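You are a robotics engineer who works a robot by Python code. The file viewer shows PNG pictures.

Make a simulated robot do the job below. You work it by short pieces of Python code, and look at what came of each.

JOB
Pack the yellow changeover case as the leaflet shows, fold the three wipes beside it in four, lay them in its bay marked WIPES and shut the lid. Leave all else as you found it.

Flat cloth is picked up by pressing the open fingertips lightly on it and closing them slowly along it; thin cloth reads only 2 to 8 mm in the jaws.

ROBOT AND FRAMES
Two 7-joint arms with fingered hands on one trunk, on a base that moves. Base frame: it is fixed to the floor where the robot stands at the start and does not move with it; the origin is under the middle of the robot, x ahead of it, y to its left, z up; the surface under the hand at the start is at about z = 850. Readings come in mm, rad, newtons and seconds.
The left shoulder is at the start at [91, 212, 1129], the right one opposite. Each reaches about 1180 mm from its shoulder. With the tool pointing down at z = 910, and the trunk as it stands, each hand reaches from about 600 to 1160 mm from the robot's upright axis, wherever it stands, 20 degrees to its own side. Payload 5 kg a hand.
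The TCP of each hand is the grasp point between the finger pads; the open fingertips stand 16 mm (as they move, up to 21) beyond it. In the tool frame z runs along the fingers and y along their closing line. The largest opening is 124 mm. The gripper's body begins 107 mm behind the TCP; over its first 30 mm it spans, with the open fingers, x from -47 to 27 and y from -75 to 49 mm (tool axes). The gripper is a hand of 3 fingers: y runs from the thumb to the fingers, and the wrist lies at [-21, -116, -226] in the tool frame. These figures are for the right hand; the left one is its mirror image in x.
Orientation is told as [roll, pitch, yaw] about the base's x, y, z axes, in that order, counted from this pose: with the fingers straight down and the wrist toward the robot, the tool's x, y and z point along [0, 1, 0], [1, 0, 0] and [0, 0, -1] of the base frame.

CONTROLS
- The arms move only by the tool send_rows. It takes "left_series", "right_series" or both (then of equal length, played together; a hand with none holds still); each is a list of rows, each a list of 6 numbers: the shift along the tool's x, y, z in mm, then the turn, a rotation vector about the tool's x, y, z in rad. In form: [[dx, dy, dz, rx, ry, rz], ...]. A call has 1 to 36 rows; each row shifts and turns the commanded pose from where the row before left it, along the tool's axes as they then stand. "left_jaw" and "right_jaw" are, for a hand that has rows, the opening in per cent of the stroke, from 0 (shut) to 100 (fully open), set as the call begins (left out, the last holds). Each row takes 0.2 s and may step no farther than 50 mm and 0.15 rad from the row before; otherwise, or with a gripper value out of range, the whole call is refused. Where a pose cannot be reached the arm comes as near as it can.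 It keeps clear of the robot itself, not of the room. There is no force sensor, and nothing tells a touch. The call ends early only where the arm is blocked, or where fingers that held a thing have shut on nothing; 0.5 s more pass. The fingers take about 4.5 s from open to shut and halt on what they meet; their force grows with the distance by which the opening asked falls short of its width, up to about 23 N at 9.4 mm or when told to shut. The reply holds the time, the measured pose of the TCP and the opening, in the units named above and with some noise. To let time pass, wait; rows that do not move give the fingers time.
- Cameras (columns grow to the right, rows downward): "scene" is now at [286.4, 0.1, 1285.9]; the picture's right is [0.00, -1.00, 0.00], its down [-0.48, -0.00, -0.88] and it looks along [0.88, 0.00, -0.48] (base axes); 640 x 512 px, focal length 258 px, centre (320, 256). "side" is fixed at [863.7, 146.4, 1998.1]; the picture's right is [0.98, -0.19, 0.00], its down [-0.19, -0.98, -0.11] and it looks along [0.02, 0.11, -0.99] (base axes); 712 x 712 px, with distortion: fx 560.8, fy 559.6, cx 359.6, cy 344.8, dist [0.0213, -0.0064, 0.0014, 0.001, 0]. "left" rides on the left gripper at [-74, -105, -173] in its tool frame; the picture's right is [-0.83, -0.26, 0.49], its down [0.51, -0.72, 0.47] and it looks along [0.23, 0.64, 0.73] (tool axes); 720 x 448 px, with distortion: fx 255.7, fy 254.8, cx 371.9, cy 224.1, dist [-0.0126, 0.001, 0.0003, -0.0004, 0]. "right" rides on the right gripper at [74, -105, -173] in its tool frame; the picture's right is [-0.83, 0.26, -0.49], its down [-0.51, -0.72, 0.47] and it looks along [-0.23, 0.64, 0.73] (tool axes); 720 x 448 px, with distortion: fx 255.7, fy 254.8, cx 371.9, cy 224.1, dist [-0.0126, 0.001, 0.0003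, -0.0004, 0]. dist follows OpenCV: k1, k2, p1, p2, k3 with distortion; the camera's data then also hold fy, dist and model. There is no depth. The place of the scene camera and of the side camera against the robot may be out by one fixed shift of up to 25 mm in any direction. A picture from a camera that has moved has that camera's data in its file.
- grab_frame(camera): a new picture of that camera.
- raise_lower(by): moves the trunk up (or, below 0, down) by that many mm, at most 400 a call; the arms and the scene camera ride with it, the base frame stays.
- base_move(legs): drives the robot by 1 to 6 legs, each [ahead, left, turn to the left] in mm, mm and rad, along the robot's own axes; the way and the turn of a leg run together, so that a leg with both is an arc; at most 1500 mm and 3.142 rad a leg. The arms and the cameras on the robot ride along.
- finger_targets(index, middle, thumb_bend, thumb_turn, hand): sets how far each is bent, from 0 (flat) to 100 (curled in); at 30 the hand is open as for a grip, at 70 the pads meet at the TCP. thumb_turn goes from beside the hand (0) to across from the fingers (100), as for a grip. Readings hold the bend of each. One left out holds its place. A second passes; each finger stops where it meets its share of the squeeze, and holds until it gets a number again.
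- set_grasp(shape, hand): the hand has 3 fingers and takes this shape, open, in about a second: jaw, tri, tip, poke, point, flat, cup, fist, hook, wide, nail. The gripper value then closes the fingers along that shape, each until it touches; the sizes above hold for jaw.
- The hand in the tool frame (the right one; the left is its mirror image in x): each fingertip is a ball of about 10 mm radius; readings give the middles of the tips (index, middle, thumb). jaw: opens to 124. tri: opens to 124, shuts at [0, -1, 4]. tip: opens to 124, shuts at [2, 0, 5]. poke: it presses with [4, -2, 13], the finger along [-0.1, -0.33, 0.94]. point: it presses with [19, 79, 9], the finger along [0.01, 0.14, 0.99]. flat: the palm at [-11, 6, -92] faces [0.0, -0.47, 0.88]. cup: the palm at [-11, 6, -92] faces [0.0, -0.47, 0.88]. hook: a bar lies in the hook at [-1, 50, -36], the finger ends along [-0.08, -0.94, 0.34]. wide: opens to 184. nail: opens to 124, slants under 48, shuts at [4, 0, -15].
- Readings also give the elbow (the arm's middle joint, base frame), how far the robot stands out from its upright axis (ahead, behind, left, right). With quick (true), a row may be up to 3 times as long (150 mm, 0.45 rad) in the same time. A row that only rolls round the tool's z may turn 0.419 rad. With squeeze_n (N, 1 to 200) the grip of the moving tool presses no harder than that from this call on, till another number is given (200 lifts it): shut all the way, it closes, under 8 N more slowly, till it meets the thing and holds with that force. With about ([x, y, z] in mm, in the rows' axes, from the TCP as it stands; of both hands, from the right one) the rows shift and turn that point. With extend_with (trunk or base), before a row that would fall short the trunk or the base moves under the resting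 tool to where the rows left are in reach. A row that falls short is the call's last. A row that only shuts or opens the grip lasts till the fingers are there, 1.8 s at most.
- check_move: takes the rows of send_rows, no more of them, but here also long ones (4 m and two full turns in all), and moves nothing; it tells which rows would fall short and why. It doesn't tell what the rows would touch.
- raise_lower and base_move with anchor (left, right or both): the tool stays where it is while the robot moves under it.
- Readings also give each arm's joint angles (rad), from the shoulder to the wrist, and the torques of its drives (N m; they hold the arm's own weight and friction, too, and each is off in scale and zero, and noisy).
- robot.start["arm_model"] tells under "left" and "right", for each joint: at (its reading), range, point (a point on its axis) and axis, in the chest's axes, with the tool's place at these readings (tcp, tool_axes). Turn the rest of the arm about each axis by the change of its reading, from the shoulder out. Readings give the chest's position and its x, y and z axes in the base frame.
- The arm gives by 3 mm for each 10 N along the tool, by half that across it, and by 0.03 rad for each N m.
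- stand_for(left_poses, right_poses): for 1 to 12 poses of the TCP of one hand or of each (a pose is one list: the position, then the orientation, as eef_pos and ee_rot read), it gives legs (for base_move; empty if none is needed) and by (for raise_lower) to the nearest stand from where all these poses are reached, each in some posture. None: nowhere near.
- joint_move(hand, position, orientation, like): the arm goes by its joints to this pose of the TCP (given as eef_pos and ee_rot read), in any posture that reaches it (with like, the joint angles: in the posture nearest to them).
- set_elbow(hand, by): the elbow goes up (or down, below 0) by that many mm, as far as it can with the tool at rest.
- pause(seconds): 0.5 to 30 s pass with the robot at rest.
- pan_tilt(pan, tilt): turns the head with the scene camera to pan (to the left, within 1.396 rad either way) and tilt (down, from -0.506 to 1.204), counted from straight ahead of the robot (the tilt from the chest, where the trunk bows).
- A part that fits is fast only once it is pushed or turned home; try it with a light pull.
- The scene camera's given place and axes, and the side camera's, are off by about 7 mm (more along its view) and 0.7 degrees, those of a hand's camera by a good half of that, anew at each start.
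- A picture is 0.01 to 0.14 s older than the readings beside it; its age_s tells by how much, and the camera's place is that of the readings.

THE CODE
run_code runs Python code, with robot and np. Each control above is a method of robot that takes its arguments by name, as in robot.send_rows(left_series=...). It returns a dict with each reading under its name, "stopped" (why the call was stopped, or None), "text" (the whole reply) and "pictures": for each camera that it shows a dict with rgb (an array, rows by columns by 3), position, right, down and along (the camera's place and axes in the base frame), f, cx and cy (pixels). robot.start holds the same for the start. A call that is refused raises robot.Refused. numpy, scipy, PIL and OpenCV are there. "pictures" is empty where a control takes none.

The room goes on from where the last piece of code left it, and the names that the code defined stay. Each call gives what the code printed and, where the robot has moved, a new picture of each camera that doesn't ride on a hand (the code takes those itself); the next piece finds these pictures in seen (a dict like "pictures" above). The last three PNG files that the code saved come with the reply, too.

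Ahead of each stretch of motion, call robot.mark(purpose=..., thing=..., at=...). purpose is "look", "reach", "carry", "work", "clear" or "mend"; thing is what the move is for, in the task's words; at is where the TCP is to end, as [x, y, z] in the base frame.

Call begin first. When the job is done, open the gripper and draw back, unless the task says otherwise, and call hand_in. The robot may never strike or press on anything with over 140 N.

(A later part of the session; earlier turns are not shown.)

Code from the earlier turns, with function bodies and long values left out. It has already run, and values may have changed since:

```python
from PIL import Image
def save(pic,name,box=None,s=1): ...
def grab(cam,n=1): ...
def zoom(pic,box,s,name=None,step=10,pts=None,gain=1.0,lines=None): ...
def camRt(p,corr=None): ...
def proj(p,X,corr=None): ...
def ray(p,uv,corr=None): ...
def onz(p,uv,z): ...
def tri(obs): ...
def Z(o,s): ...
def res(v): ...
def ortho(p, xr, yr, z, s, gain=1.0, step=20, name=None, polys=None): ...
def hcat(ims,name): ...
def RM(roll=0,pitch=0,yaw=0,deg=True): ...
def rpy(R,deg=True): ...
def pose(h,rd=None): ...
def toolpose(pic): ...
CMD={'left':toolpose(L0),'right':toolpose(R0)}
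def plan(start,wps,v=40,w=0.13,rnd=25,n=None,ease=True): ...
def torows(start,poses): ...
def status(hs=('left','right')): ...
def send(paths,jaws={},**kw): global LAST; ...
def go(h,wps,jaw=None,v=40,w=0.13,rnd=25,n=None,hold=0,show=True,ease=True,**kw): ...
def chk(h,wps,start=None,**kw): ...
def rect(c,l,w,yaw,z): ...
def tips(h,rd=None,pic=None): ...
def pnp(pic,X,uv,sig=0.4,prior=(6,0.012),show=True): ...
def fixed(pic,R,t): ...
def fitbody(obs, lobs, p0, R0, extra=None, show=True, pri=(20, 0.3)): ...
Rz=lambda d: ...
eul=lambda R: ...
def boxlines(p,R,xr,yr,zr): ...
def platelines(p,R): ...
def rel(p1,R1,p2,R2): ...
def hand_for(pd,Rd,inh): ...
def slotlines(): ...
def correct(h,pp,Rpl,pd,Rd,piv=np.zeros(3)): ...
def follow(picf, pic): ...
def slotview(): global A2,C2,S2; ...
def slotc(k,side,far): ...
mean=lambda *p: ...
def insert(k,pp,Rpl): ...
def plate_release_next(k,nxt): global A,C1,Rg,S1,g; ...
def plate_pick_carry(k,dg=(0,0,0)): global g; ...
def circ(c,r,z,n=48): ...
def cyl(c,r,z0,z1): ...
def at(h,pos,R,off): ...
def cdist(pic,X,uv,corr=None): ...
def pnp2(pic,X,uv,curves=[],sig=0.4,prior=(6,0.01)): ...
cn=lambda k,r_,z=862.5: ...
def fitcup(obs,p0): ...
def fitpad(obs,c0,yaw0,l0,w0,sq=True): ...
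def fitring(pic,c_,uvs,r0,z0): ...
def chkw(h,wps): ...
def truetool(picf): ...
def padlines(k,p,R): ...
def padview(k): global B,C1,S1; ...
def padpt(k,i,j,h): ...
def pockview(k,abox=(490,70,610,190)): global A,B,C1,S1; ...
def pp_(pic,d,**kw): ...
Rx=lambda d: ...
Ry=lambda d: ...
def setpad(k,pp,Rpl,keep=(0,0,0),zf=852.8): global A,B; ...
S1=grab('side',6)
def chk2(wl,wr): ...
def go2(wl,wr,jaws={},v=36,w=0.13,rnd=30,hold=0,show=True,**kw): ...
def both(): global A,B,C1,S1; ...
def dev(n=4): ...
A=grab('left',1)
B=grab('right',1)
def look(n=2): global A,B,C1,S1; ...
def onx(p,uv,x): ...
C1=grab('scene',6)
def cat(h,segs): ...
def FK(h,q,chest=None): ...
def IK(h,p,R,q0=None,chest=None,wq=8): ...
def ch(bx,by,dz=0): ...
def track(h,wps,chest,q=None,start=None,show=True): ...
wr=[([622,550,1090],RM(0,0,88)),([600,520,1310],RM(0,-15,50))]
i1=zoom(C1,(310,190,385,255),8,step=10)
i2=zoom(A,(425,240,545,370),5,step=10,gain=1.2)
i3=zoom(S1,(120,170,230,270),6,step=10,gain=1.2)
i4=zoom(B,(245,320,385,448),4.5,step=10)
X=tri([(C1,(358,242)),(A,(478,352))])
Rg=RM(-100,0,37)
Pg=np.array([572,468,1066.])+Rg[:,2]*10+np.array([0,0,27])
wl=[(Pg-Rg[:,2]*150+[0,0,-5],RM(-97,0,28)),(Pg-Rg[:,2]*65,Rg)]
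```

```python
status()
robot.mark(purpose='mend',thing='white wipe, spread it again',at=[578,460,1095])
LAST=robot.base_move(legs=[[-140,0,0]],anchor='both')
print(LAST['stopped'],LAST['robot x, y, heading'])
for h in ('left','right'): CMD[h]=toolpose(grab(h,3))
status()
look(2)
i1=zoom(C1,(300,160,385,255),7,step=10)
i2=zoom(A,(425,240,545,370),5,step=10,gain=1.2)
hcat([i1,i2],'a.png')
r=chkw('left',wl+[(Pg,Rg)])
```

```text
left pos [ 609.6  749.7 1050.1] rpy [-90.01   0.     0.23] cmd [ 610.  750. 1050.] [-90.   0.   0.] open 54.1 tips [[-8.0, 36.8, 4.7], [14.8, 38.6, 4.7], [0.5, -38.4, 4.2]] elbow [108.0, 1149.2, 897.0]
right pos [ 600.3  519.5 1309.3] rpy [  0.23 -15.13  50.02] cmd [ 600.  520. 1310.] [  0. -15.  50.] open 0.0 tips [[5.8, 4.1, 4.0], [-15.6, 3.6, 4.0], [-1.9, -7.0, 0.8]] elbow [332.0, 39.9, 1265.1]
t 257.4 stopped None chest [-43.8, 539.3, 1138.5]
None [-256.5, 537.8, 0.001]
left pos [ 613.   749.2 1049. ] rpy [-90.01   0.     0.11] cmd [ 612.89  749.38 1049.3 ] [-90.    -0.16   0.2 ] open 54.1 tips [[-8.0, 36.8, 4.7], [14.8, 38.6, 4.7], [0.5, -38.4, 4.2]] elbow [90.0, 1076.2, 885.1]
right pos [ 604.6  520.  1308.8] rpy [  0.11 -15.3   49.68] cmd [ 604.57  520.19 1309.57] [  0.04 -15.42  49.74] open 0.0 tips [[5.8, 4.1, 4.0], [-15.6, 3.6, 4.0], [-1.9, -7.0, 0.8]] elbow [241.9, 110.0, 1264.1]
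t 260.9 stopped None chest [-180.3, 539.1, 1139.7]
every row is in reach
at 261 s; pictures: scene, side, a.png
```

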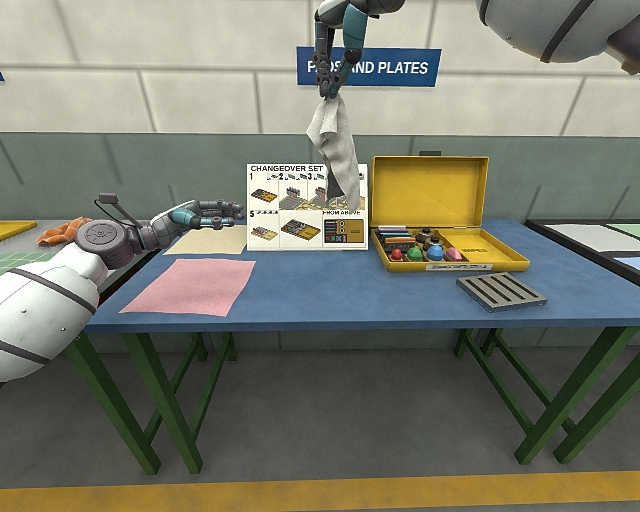

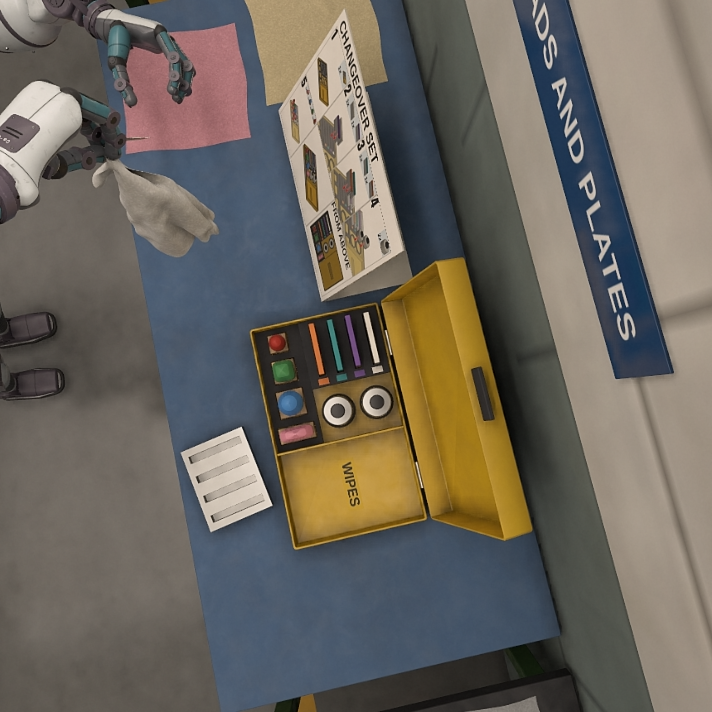

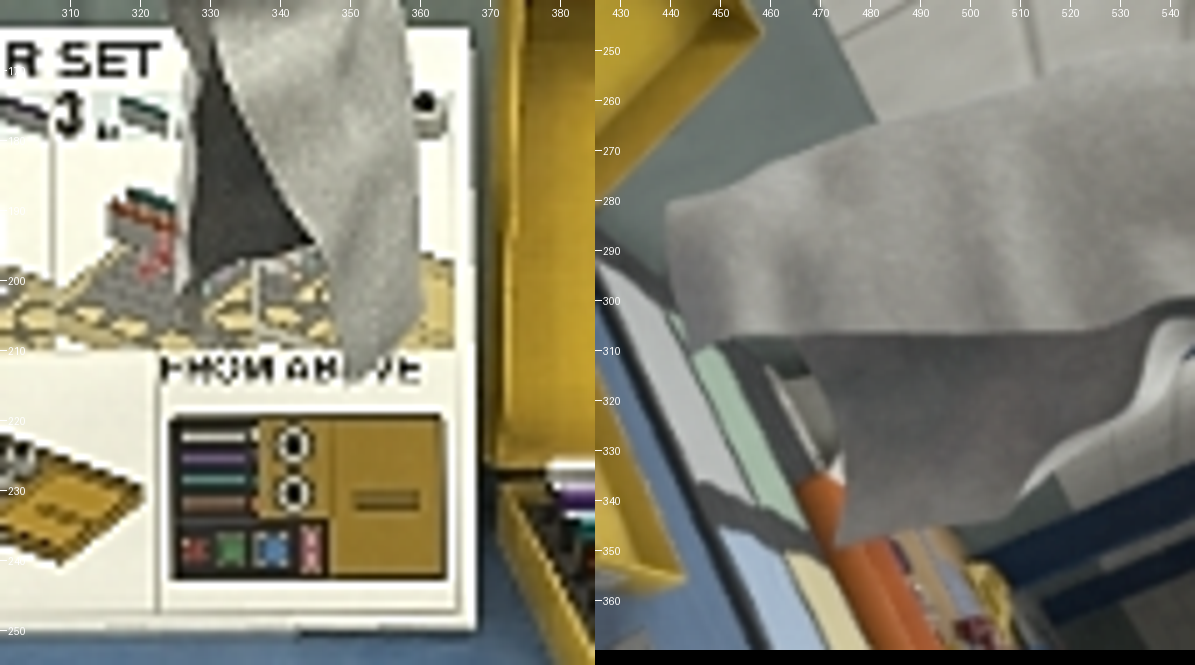

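```python
X=tri([(C1,(349.3,214.5)),(A,(473.5,350))]);print(X)
Pg=X+Rg[:,2]*10+np.array([0,0,27])
wl=[(Pg-Rg[:,2]*150+[15,0,-5],RM(-97,0,28)),(Pg-Rg[:,2]*65,Rg)]
go('left',wl,jaw=40,v=30)
look(3)
i1=zoom(C1,(290,160,375,255),7,step=10)
i2=zoom(A,(370,190,540,370),4,step=20,gain=1.2)
hcat([i1,i2],'a.png')
i3=zoom(S1,(100,170,230,280),5,step=10,gain=1.2)
i4=zoom(B,(205,320,385,448),4,step=10)
hcat([i3,i4],'b.png')
```

```text
[ 579.58  469.79 1063.7 ]
left pos [ 547.1  512.6 1081.4] rpy [-99.81   0.    36.67] cmd [ 546.99  513.05 1081.15] [-100.    0.   37.] open 49.9 tips [[-7.7, 33.9, 5.0], [15.2, 35.7, 5.1], [0.3, -35.7, 3.8]] elbow [67.1, 804.0, 712.1]
t 264.0 stopped None chest [-180.5, 539.1, 1139.9]
at 265 s; pictures: scene, side, a.png, b.png
```

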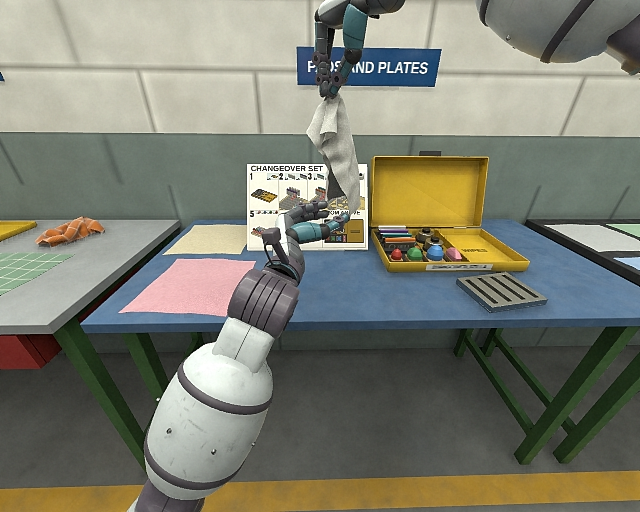

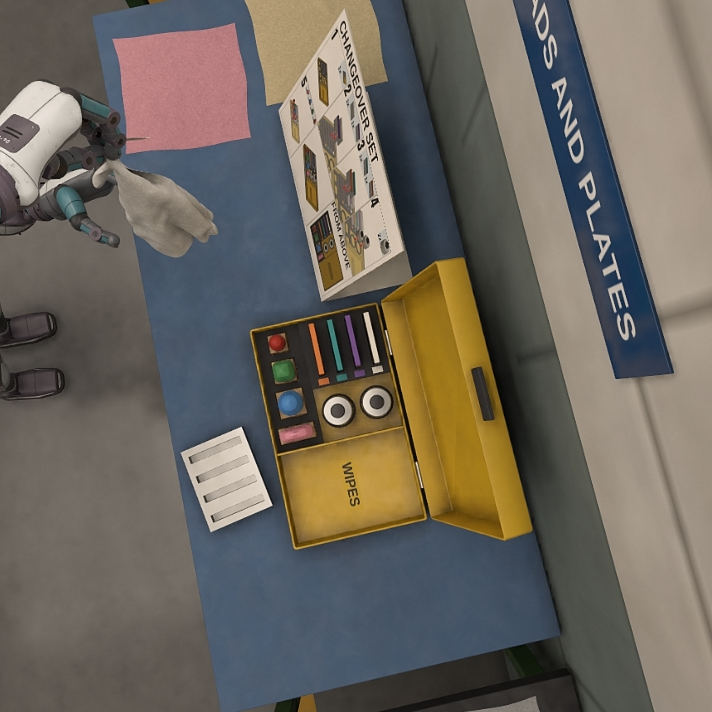

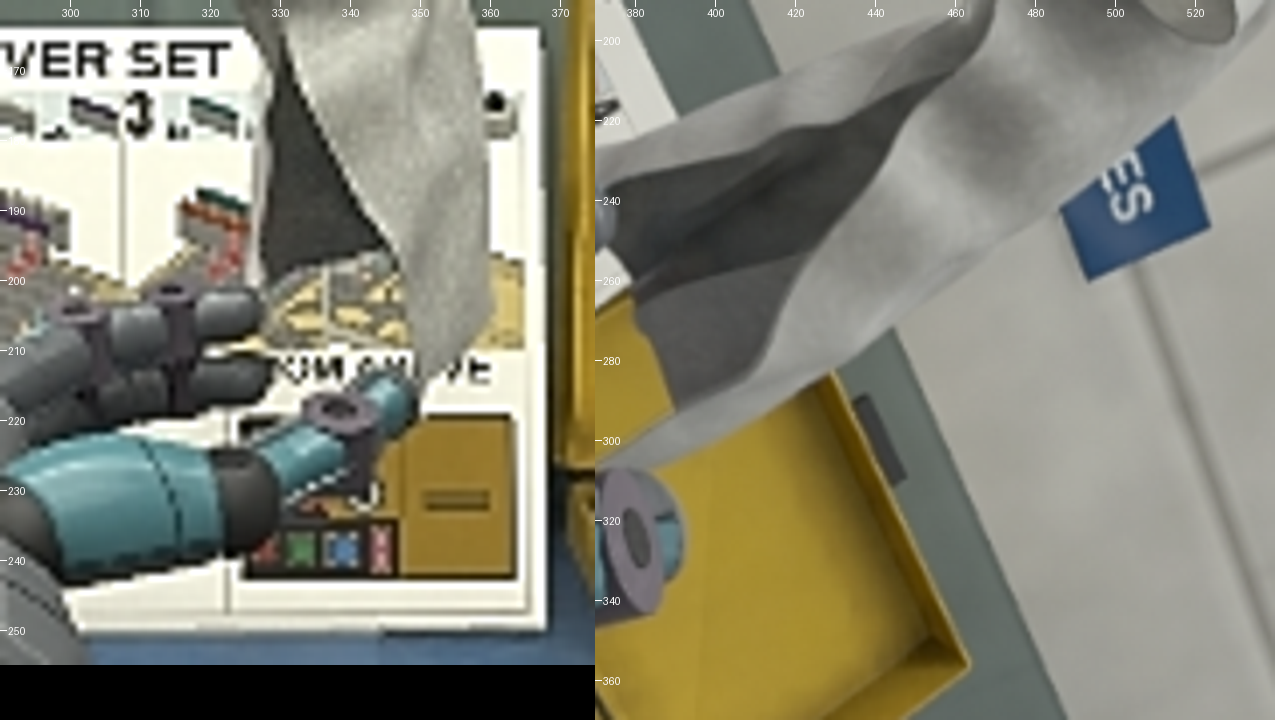

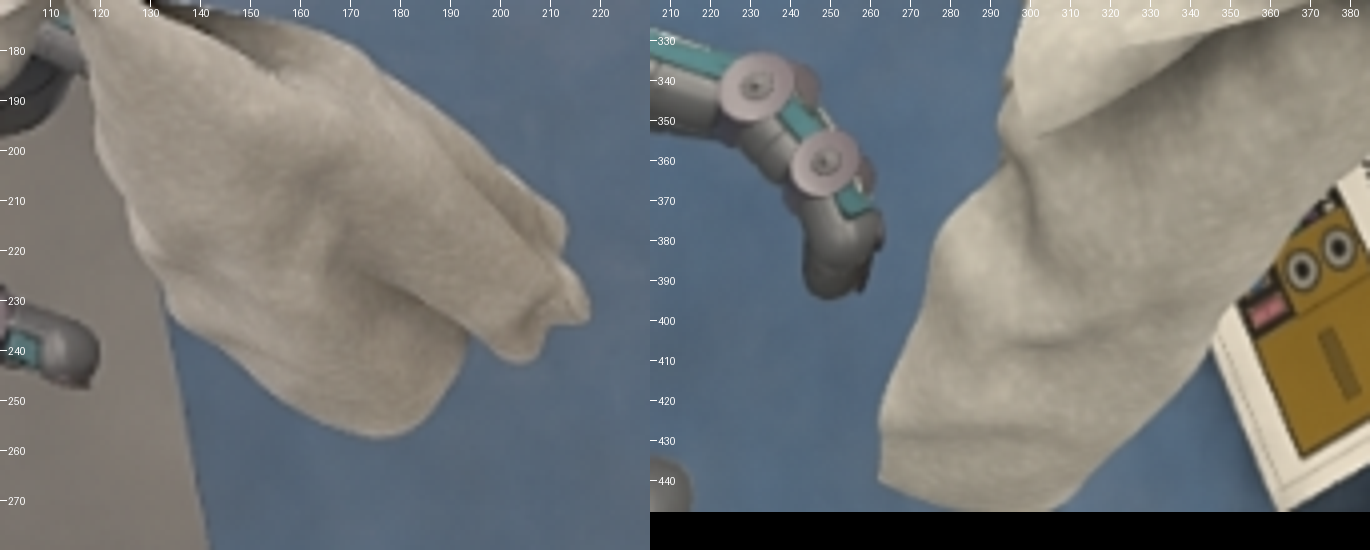

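```python
def curve3(p1,c1,p2,c2,dmin=100,dmax=1200):
    c2=np.array(c2,float); s=np.r_[0,np.cumsum(np.linalg.norm(np.diff(c2,axis=0),axis=1))]
    u=np.linspace(0,s[-1],400); D=np.c_[np.interp(u,s,c2[:,0]),np.interp(u,s,c2[:,1])]
    out=[]
    for uv in c1:
        t,d=ray(p1,uv); d=d[0]/np.linalg.norm(d[0]); P=t+np.linspace(dmin,dmax,2200)[:,None]*d
        q=proj(p2,P); e=np.linalg.norm(q[:,None]-D[None],axis=2).min(1); k=np.nanargmin(e); out.append(np.r_[P[k],e[k]])
    return np.array(out)
E=curve3(C1,[(349.3,214.5),(348.3,208),(347.5,202),(346.3,197),(340,187),(333,172)],A,[(366,309),(375,303),(395,292),(408,283),(415,268),(425,252),(445,220)],400,800)
p,R=toolpose(A)
print(E); print((E[:,:3]-p)@R)
print(proj(A,X),(X-p)@R)
zoom(A,(330,220,460,350),7,'a.png',step=10,gain=1.2,pts=[proj(A,X)])
```

```text
[[ 579.46  469.77 1066.87    0.04]
 [ 576.11  473.4  1083.42    0.12]
 [ 574.99  476.16 1097.6     0.06]
 [ 576.79  479.3  1108.33    0.12]
 [ 581.7   493.87 1128.96    0.07]
 [ 593.42  509.7  1158.34    0.1 ]]
[[ 23.25   0.65  50.29]
 [  6.1    0.17  48.27]
 [ -8.35   0.95  47.85]
 [-19.16   4.29  48.26]
 [-40.96  16.98  43.15]
 [-70.83  35.9   42.54]]
[371.81 304.41] [26.39  0.75 49.8 ]
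at 265 s; pictures: a.png
```

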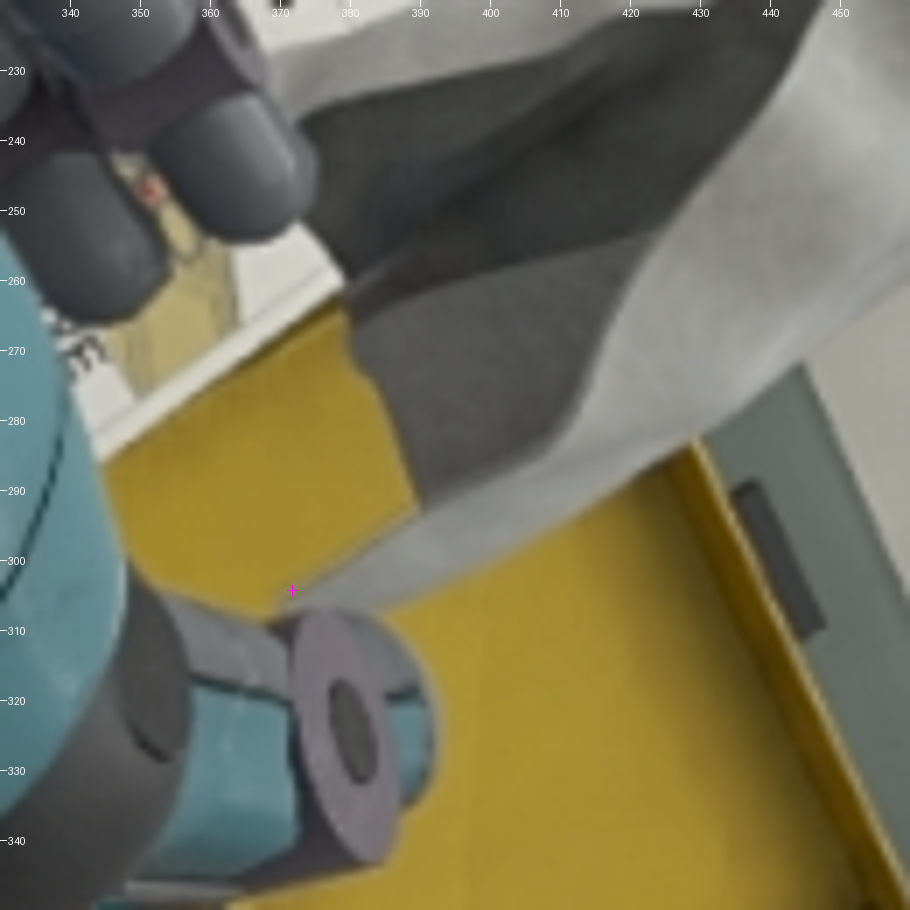

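```python
p,R=CMD['left']
Pg=p+R@np.array([1,2,62])
go('left',[(Pg,R)],v=22,show=False)
send({'left':[CMD['left']]*10},{'left':0})
status(['left'])
look(2)
i1=zoom(C1,(300,160,385,255),7,step=10)
i2=zoom(A,(330,200,470,350),4.5,step=20,gain=1.2)
hcat([i1,i2],'a.png')
i3=zoom(S1,(100,170,230,280),5,step=10,gain=1.2)
i4=zoom(B,(205,320,385,448),4,step=10)
hcat([i3,i4],'b.png')
```

```text
left pos [ 585.5  465.  1091.2] rpy [-99.92   0.    36.78] cmd [ 585.43  465.35 1090.93] [-100.    0.   37.] open 0.0 tips [[-12.7, 3.3, 4.9], [14.7, 2.7, 3.5], [-0.1, -8.2, 3.9]] elbow [131.0, 833.1, 759.9]
t 270.2 stopped None chest [-180.6, 539.1, 1139.6]
at 276 s; pictures: scene, side, a.png, b.png
```

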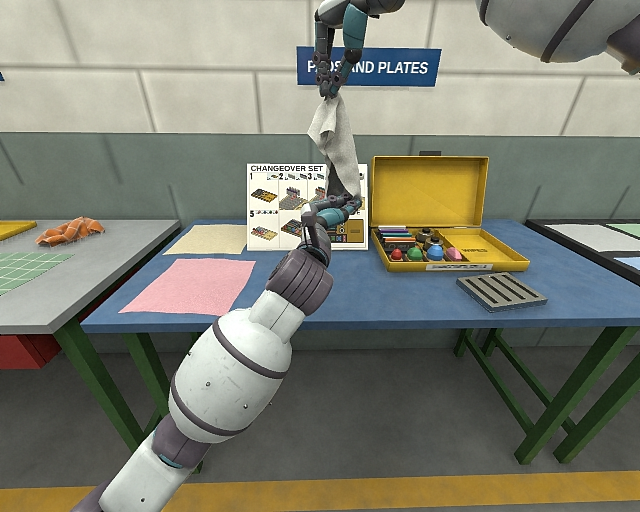

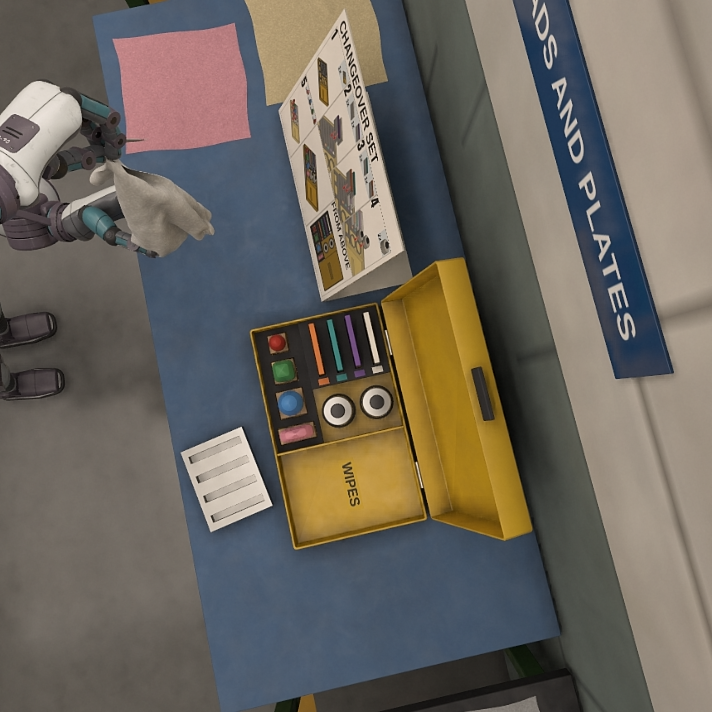

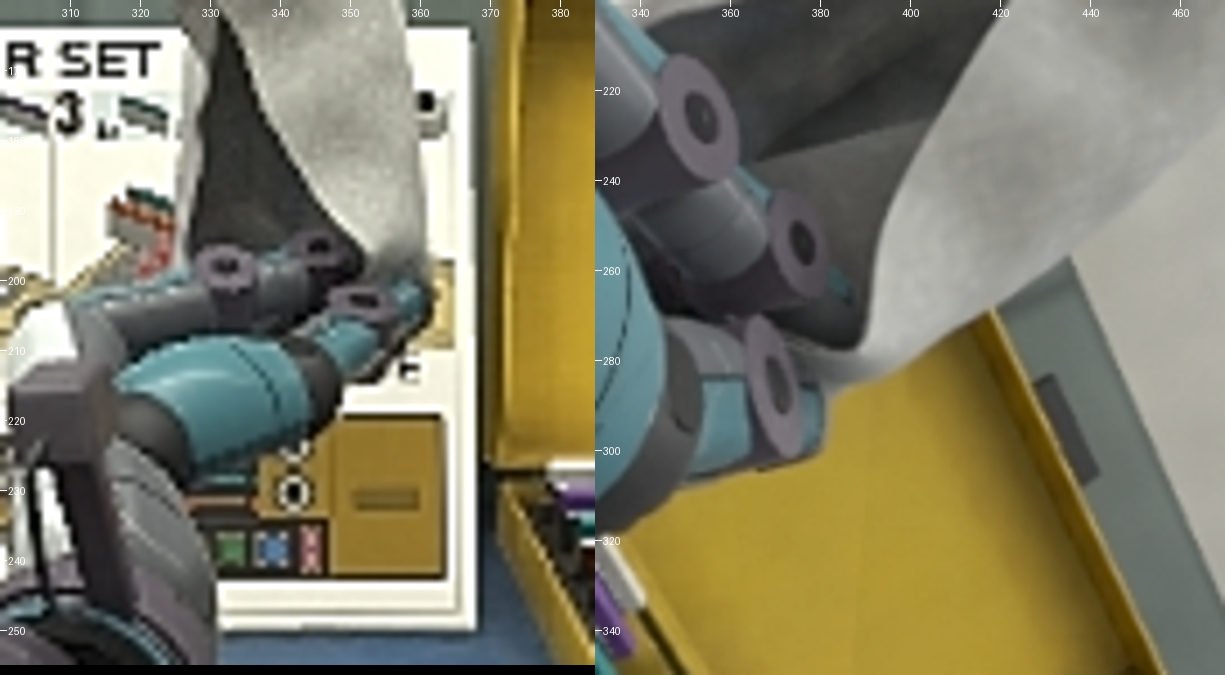

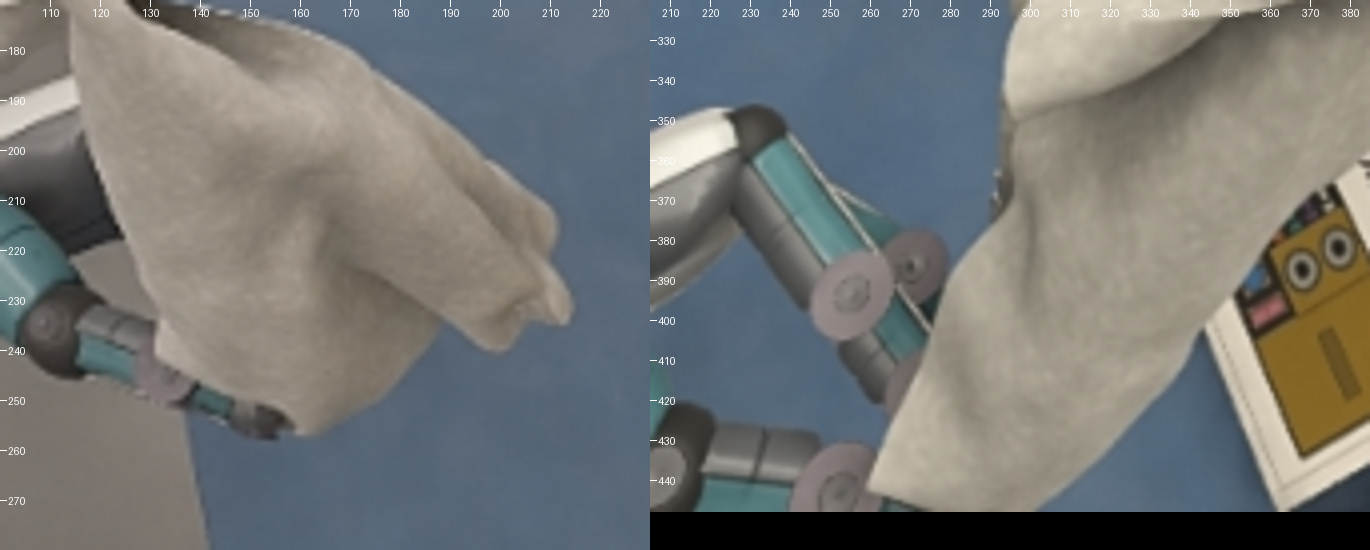

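```python
wl=[([585,590,1120],RM(-80,0,20)),([590,670,1210],RM(-40,-10,0)),([590,640,1270],RM(-5,-15,-10))]
wr=[([600,490,1300],RM(0,-15,45)),([600,455,1230],RM(10,-10,30)),([600,465,1140],RM(35,-5,15))]
track('left',wl,None);track('right',wr,None)
r=chk2(wl,wr)
n=22
pl=plan(CMD['left'],wl,n=n,rnd=40);pr=plan(CMD['right'],wr,n=n,rnd=40)
print([int(np.linalg.norm(a[0]-b[0])) for a,b in zip(pl,pr)])
```

```text
left [ 585  590 1120] err 0.0 q [1.53, 0.75, -0.71, 1.98, 0.69, -0.75, 1.97] elbow [ 144. 1061.  932.] wrist [ 399.  763. 1138.]
left [ 590  670 1210] err 0.0 q [2.01, 0.82, -0.86, 1.72, 1.33, -1.14, 1.02] elbow [ 181. 1082. 1097.] wrist [ 448.  831. 1347.]
left [ 590  640 1270] err 0.0 q [2.31, 0.65, -1.06, 1.64, 1.14, -1.46, 0.77] elbow [ 229. 1015. 1205.] wrist [ 430.  710. 1455.]
right [ 600  490 1300] err 0.0 q [2.46, 0.61, -1.24, 1.4, 1.67, -1.19, 0.09] elbow [ 228.   84. 1260.] wrist [ 495.  355. 1488.]
right [ 600  455 1230] err 0.0 q [2.41, 0.7, -1.29, 1.49, 1.62, -1.18, 0.38] elbow [ 213.   49. 1231.] wrist [ 499.  327. 1425.]
right [ 600  465 1140] err 0.0 q [2.22, 0.79, -1.28, 1.58, 1.68, -0.97, 0.72] elbow [ 197.   13. 1158.] wrist [ 512.  289. 1302.]
every row is in reach
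left fingertips at the last pose, as now bent (base frame): [[592.0, 626.0, 1267.0], [596.0, 652.0, 1266.0], [584.0, 640.0, 1264.0]]
right fingertips at the last pose, as now bent (base frame): [[602.0, 473.0, 1140.0], [607.0, 456.0, 1127.0], [593.0, 463.0, 1138.0]]
[219, 207, 197, 190, 188, 187, 183, 181, 181, 183, 187, 192, 199, 206, 209, 207, 206, 206, 208, 212, 216, 218]
at 281 s; pictures: scene, side
```

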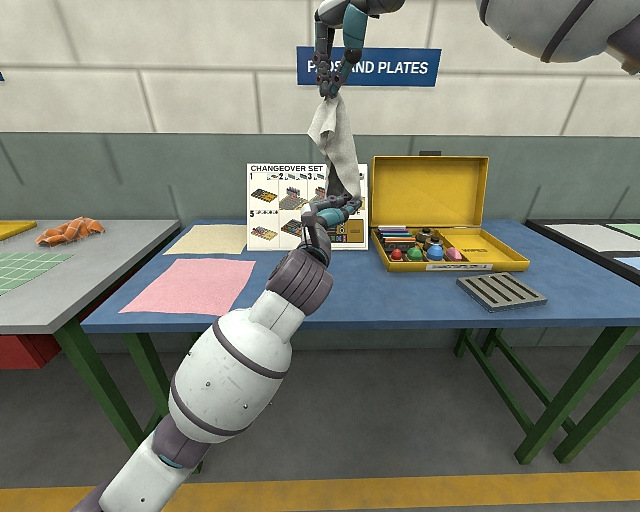

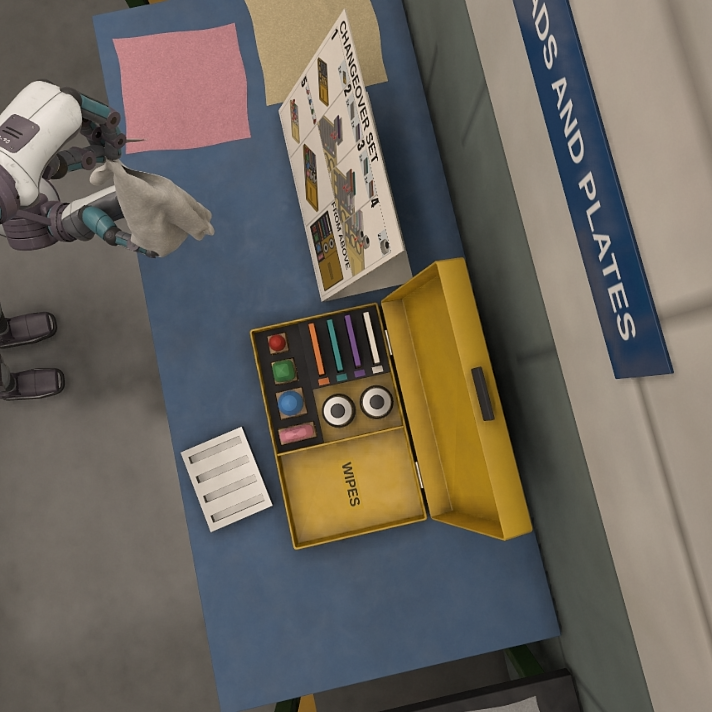

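```python
robot.mark(purpose='mend',thing='white wipe, spread it again',at=[590,640,1270])
send({'left':pl,'right':pr}); status()
look(1)
zoom(C1,(240,60,390,270),4.5,'c.png',step=20)
```

```text
left pos [ 590.6  640.2 1269.6] rpy [ -4.93 -14.78 -10.2 ] cmd [ 590.  640. 1270.] [ -5. -15. -10.] open 0.0 tips [[-12.7, 3.3, 4.9], [14.7, 2.7, 3.5], [0.8, -6.8, 4.6]] elbow [223.0, 1019.1, 1216.0]
right pos [ 599.7  465.3 1139.4] rpy [34.89 -5.1  15.01] cmd [ 600.  465. 1140.] [35. -5. 15.] open 0.0 tips [[5.8, 4.1, 4.0], [-15.3, 3.6, 4.4], [-0.5, -4.8, 0.4]] elbow [197.1, 13.2, 1157.0]
t 286.7 stopped None chest [-180.7, 539.3, 1139.6]
at 287 s; pictures: scene, side, c.png
```

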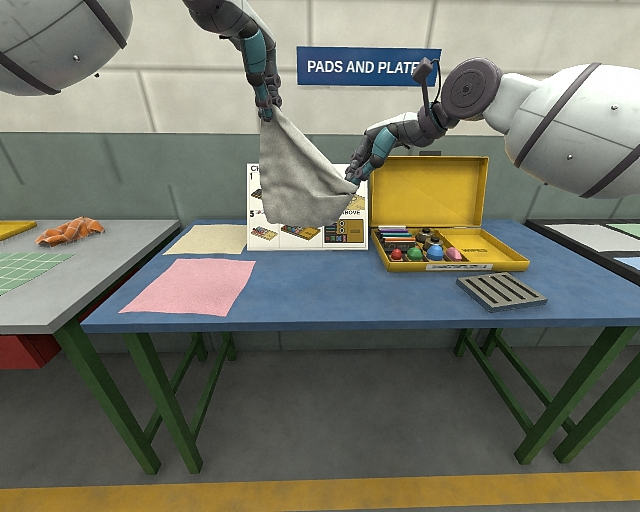

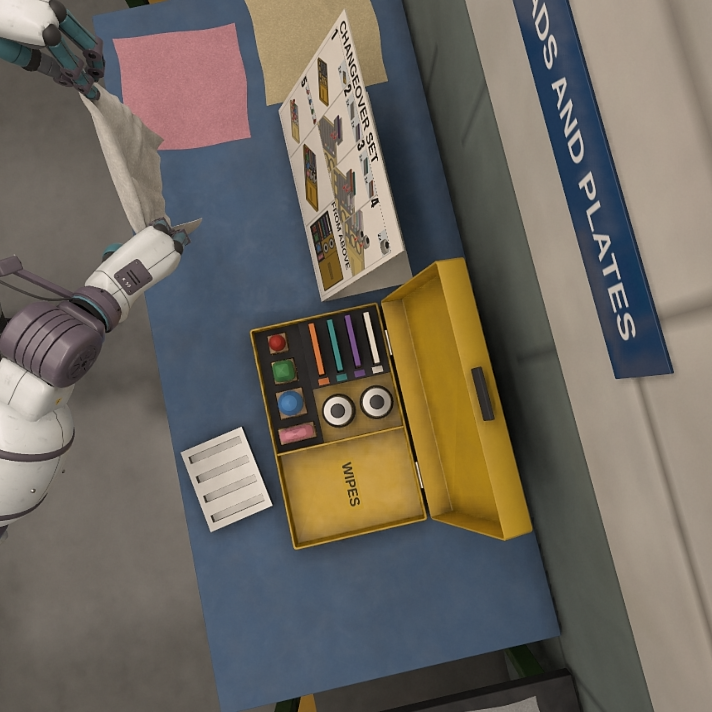

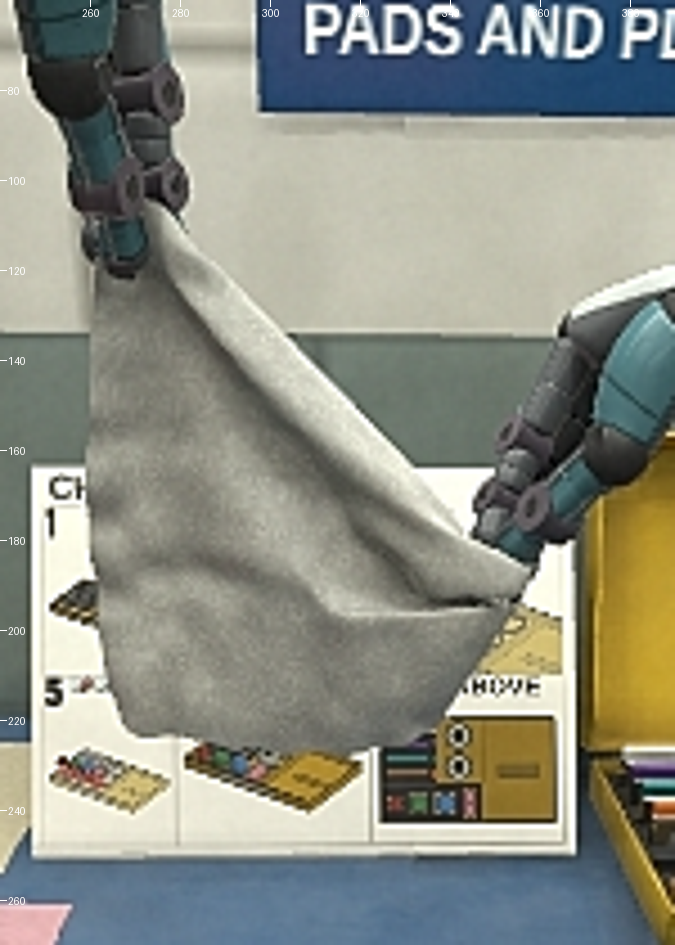

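```python
robot.mark(purpose='mend',thing='white wipe, spread it again',at=[590,430,1060])
Rr_=cat('right',[(None,4),([([596,440,1150],RM(45,-3,10)),([590,420,1070],RM(88,0,0))],12)])
send({'right':Rr_},{'right':45}); status()
LAST=robot.pause(seconds=1.0)
look(2)
zoom(C1,(220,90,370,290),4.5,'c.png',step=20)
Image.fromarray(A['rgb']).resize((1080,672)).save('a.png');Image.fromarray(B['rgb']).resize((1080,672)).save('b.png')
```

```text
left pos [ 590.5  639.9 1270.5] rpy [ -5.1  -14.78 -10.03] cmd [ 590.  640. 1270.] [ -5. -15. -10.] open 0.0 tips [[-12.7, 3.3, 4.9], [14.7, 2.7, 3.5], [0.8, -6.8, 4.6]] elbow [222.9, 1019.1, 1217.1]
right pos [ 589.6  419.4 1069.5] rpy [87.89  0.11 -0.23] cmd [ 590.  420. 1070.] [88.  0.  0.] open 55.0 tips [[8.2, 37.9, 5.1], [-15.2, 38.3, 4.8], [0.5, -38.9, 4.5]] elbow [105.1, -43.0, 984.9]
t 291.6 stopped None chest [-180.6, 539.2, 1140.1]
at 294 s; pictures: scene, side, c.png, a.png, b.png
```

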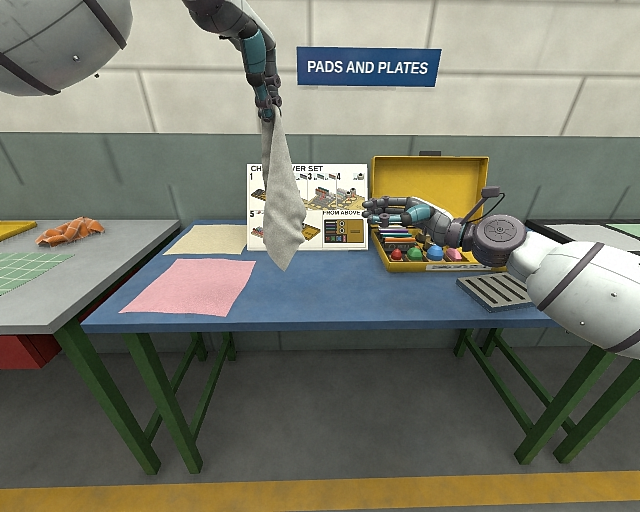

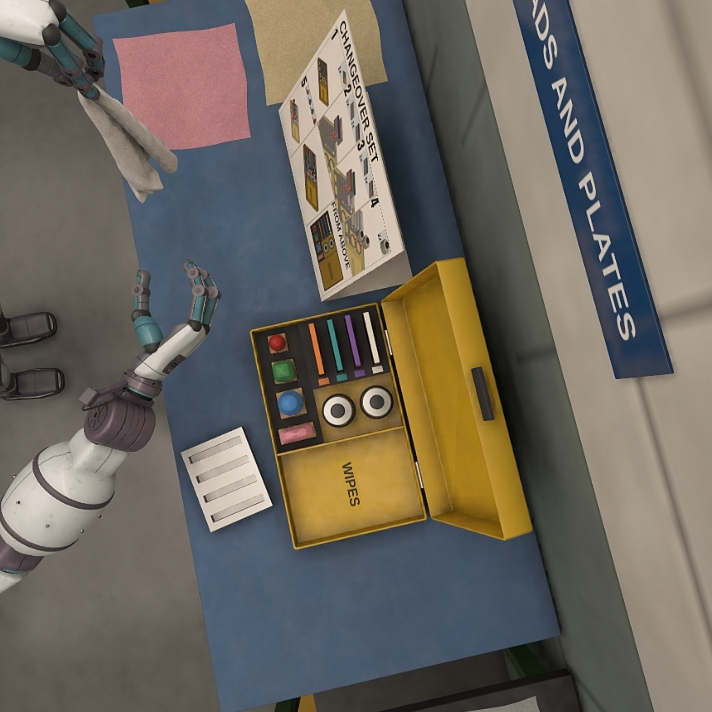

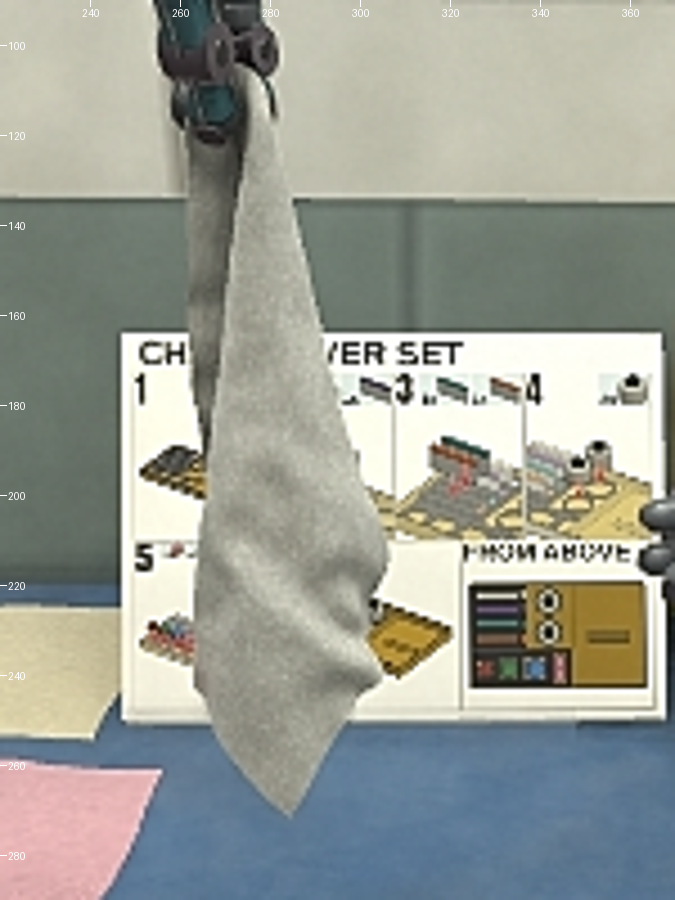

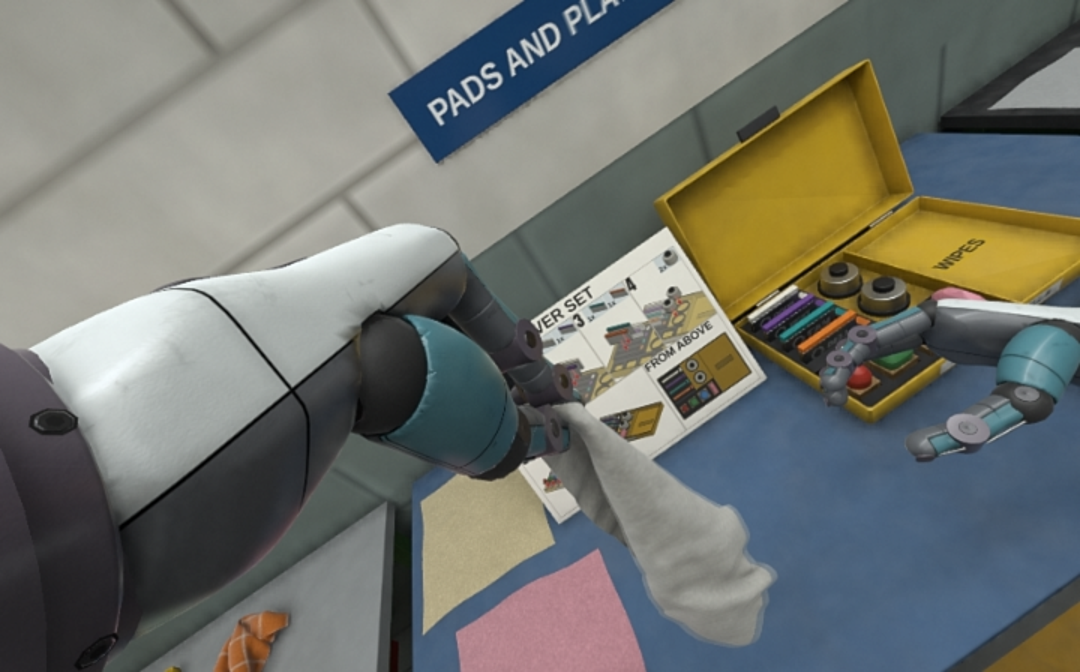

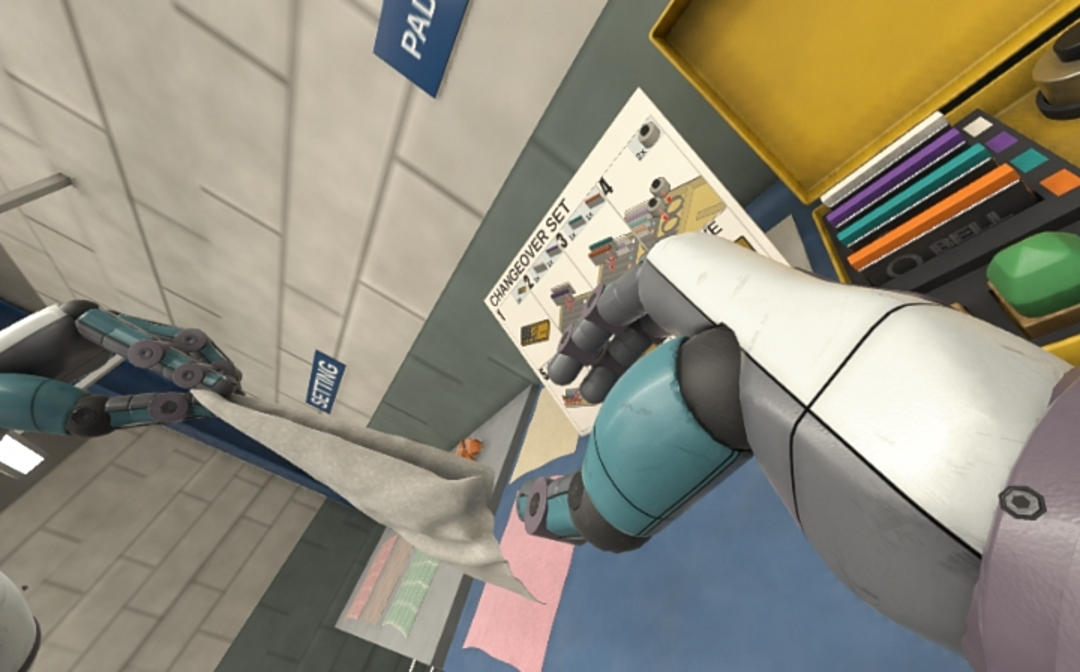

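```python
look(1)
i1=zoom(B,(200,250,380,415),5,step=20,gain=1.2)
i1.save('a.png')
i3=zoom(S1,(80,90,200,215),7,step=10,gain=1.2);i3.save('b.png')
i2=zoom(A,(400,300,540,440),4.5,step=20,gain=1.2);i4=zoom(C1,(255,180,320,275),7,step=10)
hcat([i2,i4],'c.png')
```

```text
at 294 s; pictures: a.png, b.png, c.png
```

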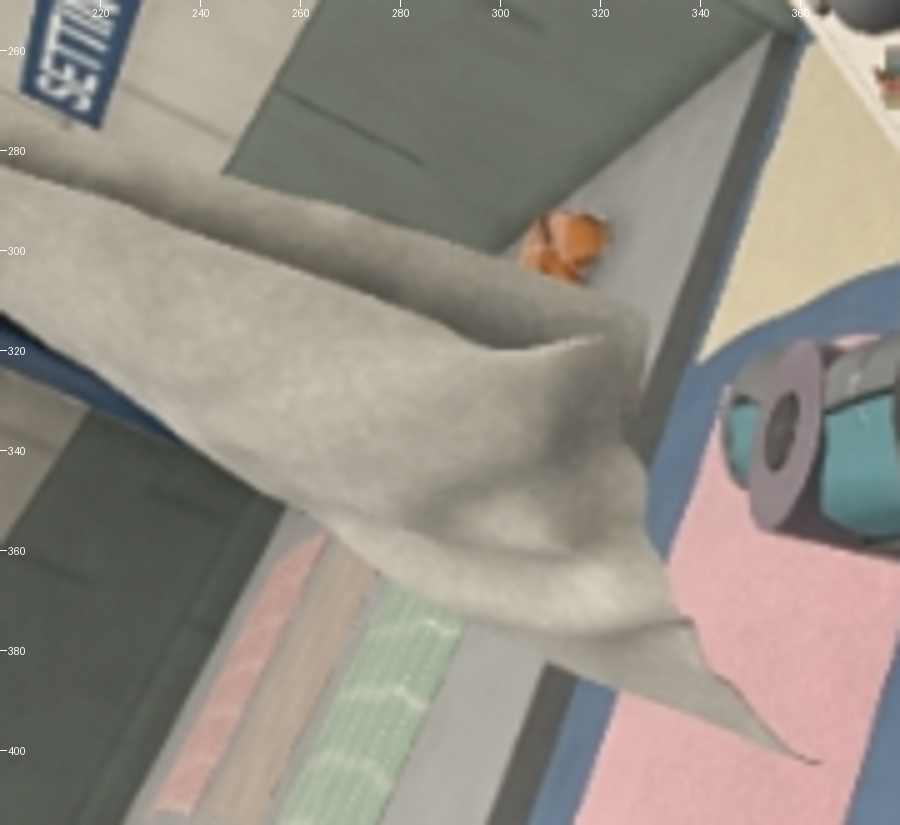

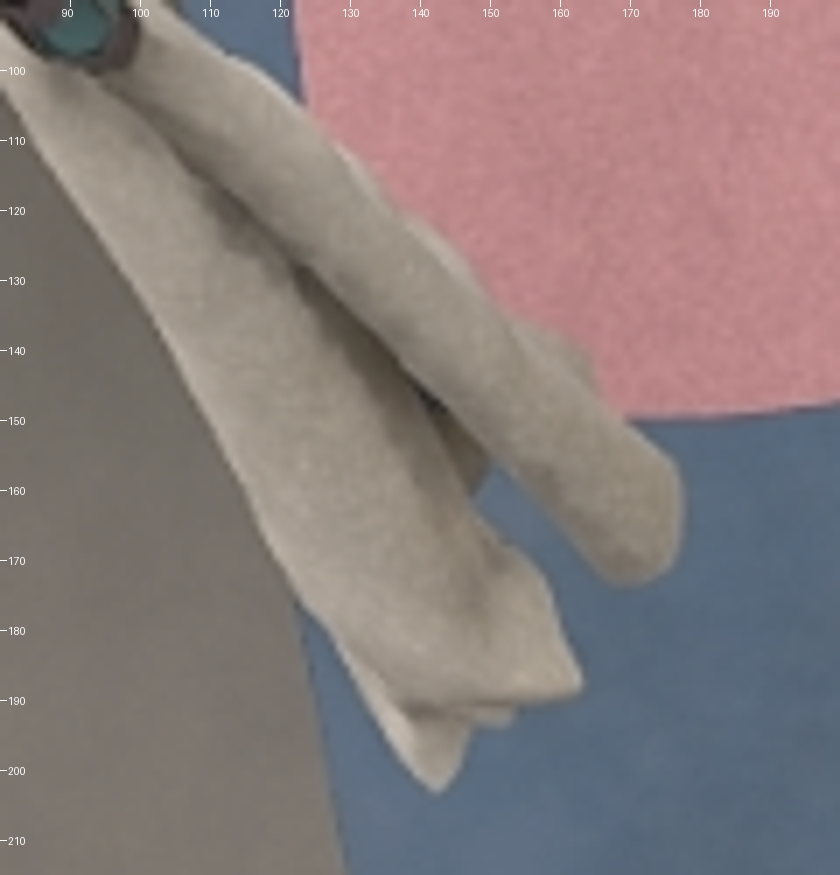

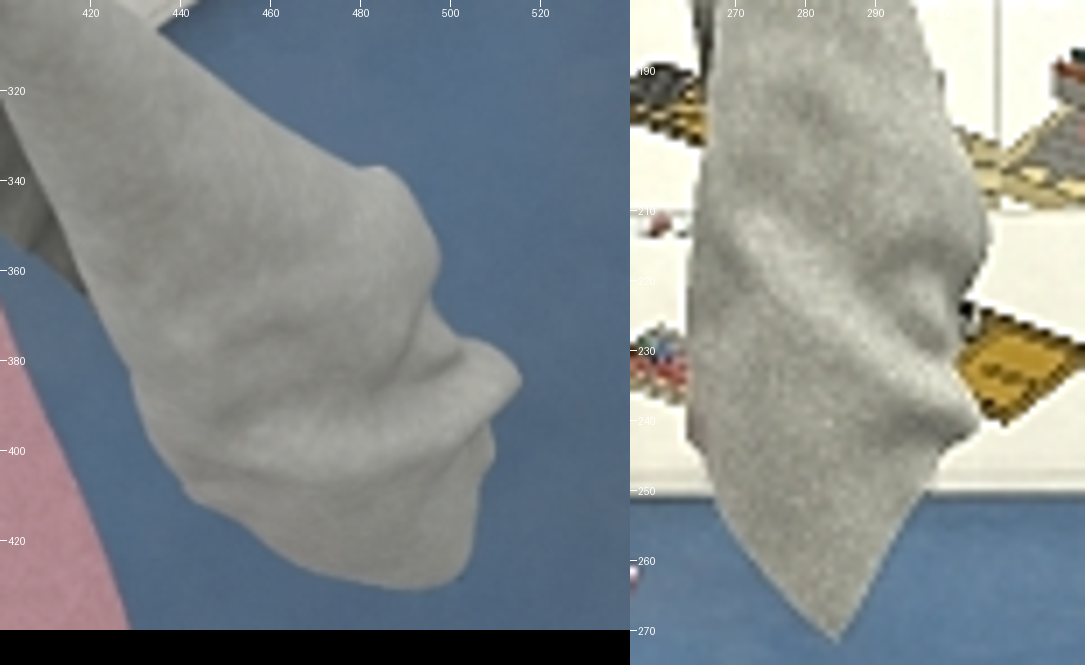

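```python
def shifted(p,d):
    q=dict(p); q['position']=np.array(p['position'],float)+d; return q
# offset of side camera world against told frame, from the left thumb tip
print(proj(S1,tips('left',pic=A)),proj(S1,tips('right',pic=B)))
zoom(S1,(60,60,240,310),4,'a.png',step=20,pts=list(proj(S1,tips('left',pic=A)))+list(proj(S1,tips('right',pic=B))))
S2=shifted(S1,[0,-8,0])
Xc=tri([(B,(320,317.5)),(S2,(163,188))]);print(Xc,[proj(p,Xc) for p in (B,S2,C1,A)])
print(curve3(B,[(240,297),(260,304),(280,312),(298,320),(310,319.5),(320,317.5)],S2,[(115,121),(125,131),(140,150),(148,164),(156,171),(160,180),(163,188)],200,600))
print(curve3(B,[(322,325),(326,339),(329,345),(330,358),(336,372),(338,375)],C1,[(301,205),(306,212),(305,218),(302,222),(301,231),(305,240)],200,600))
```

```text
[[98.67 97.04]
 [99.41 78.37]
 [93.06 89.09]] [[189.78 268.81]
 [194.16 272.72]
 [145.54 278.84]]
[ 598.79  572.28 1058.71] [array([320.52, 317.11]), array([162.18, 187.74]), array([305.2 , 214.59]), array([486.46, 334.63])]
[[ 590.74  614.7  1156.21    0.08]
 [ 592.38  610.36 1130.29    0.02]
 [ 592.17  603.37 1103.42    0.05]
 [ 592.53  601.99 1077.57    0.05]
 [ 596.83  592.42 1065.17    0.07]
 [ 599.25  575.77 1058.17    0.07]]
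[[ 590.93  572.61 1052.89    0.02]
 [ 579.96  579.97 1038.89    0.03]
 [ 575.22  580.69 1032.08    0.05]
 [ 561.43  577.88 1026.09    0.03]
 [ 548.74  570.8  1015.7     0.01]
 [ 546.46  569.52 1012.61    1.75]]
at 294 s; pictures: a.png
```

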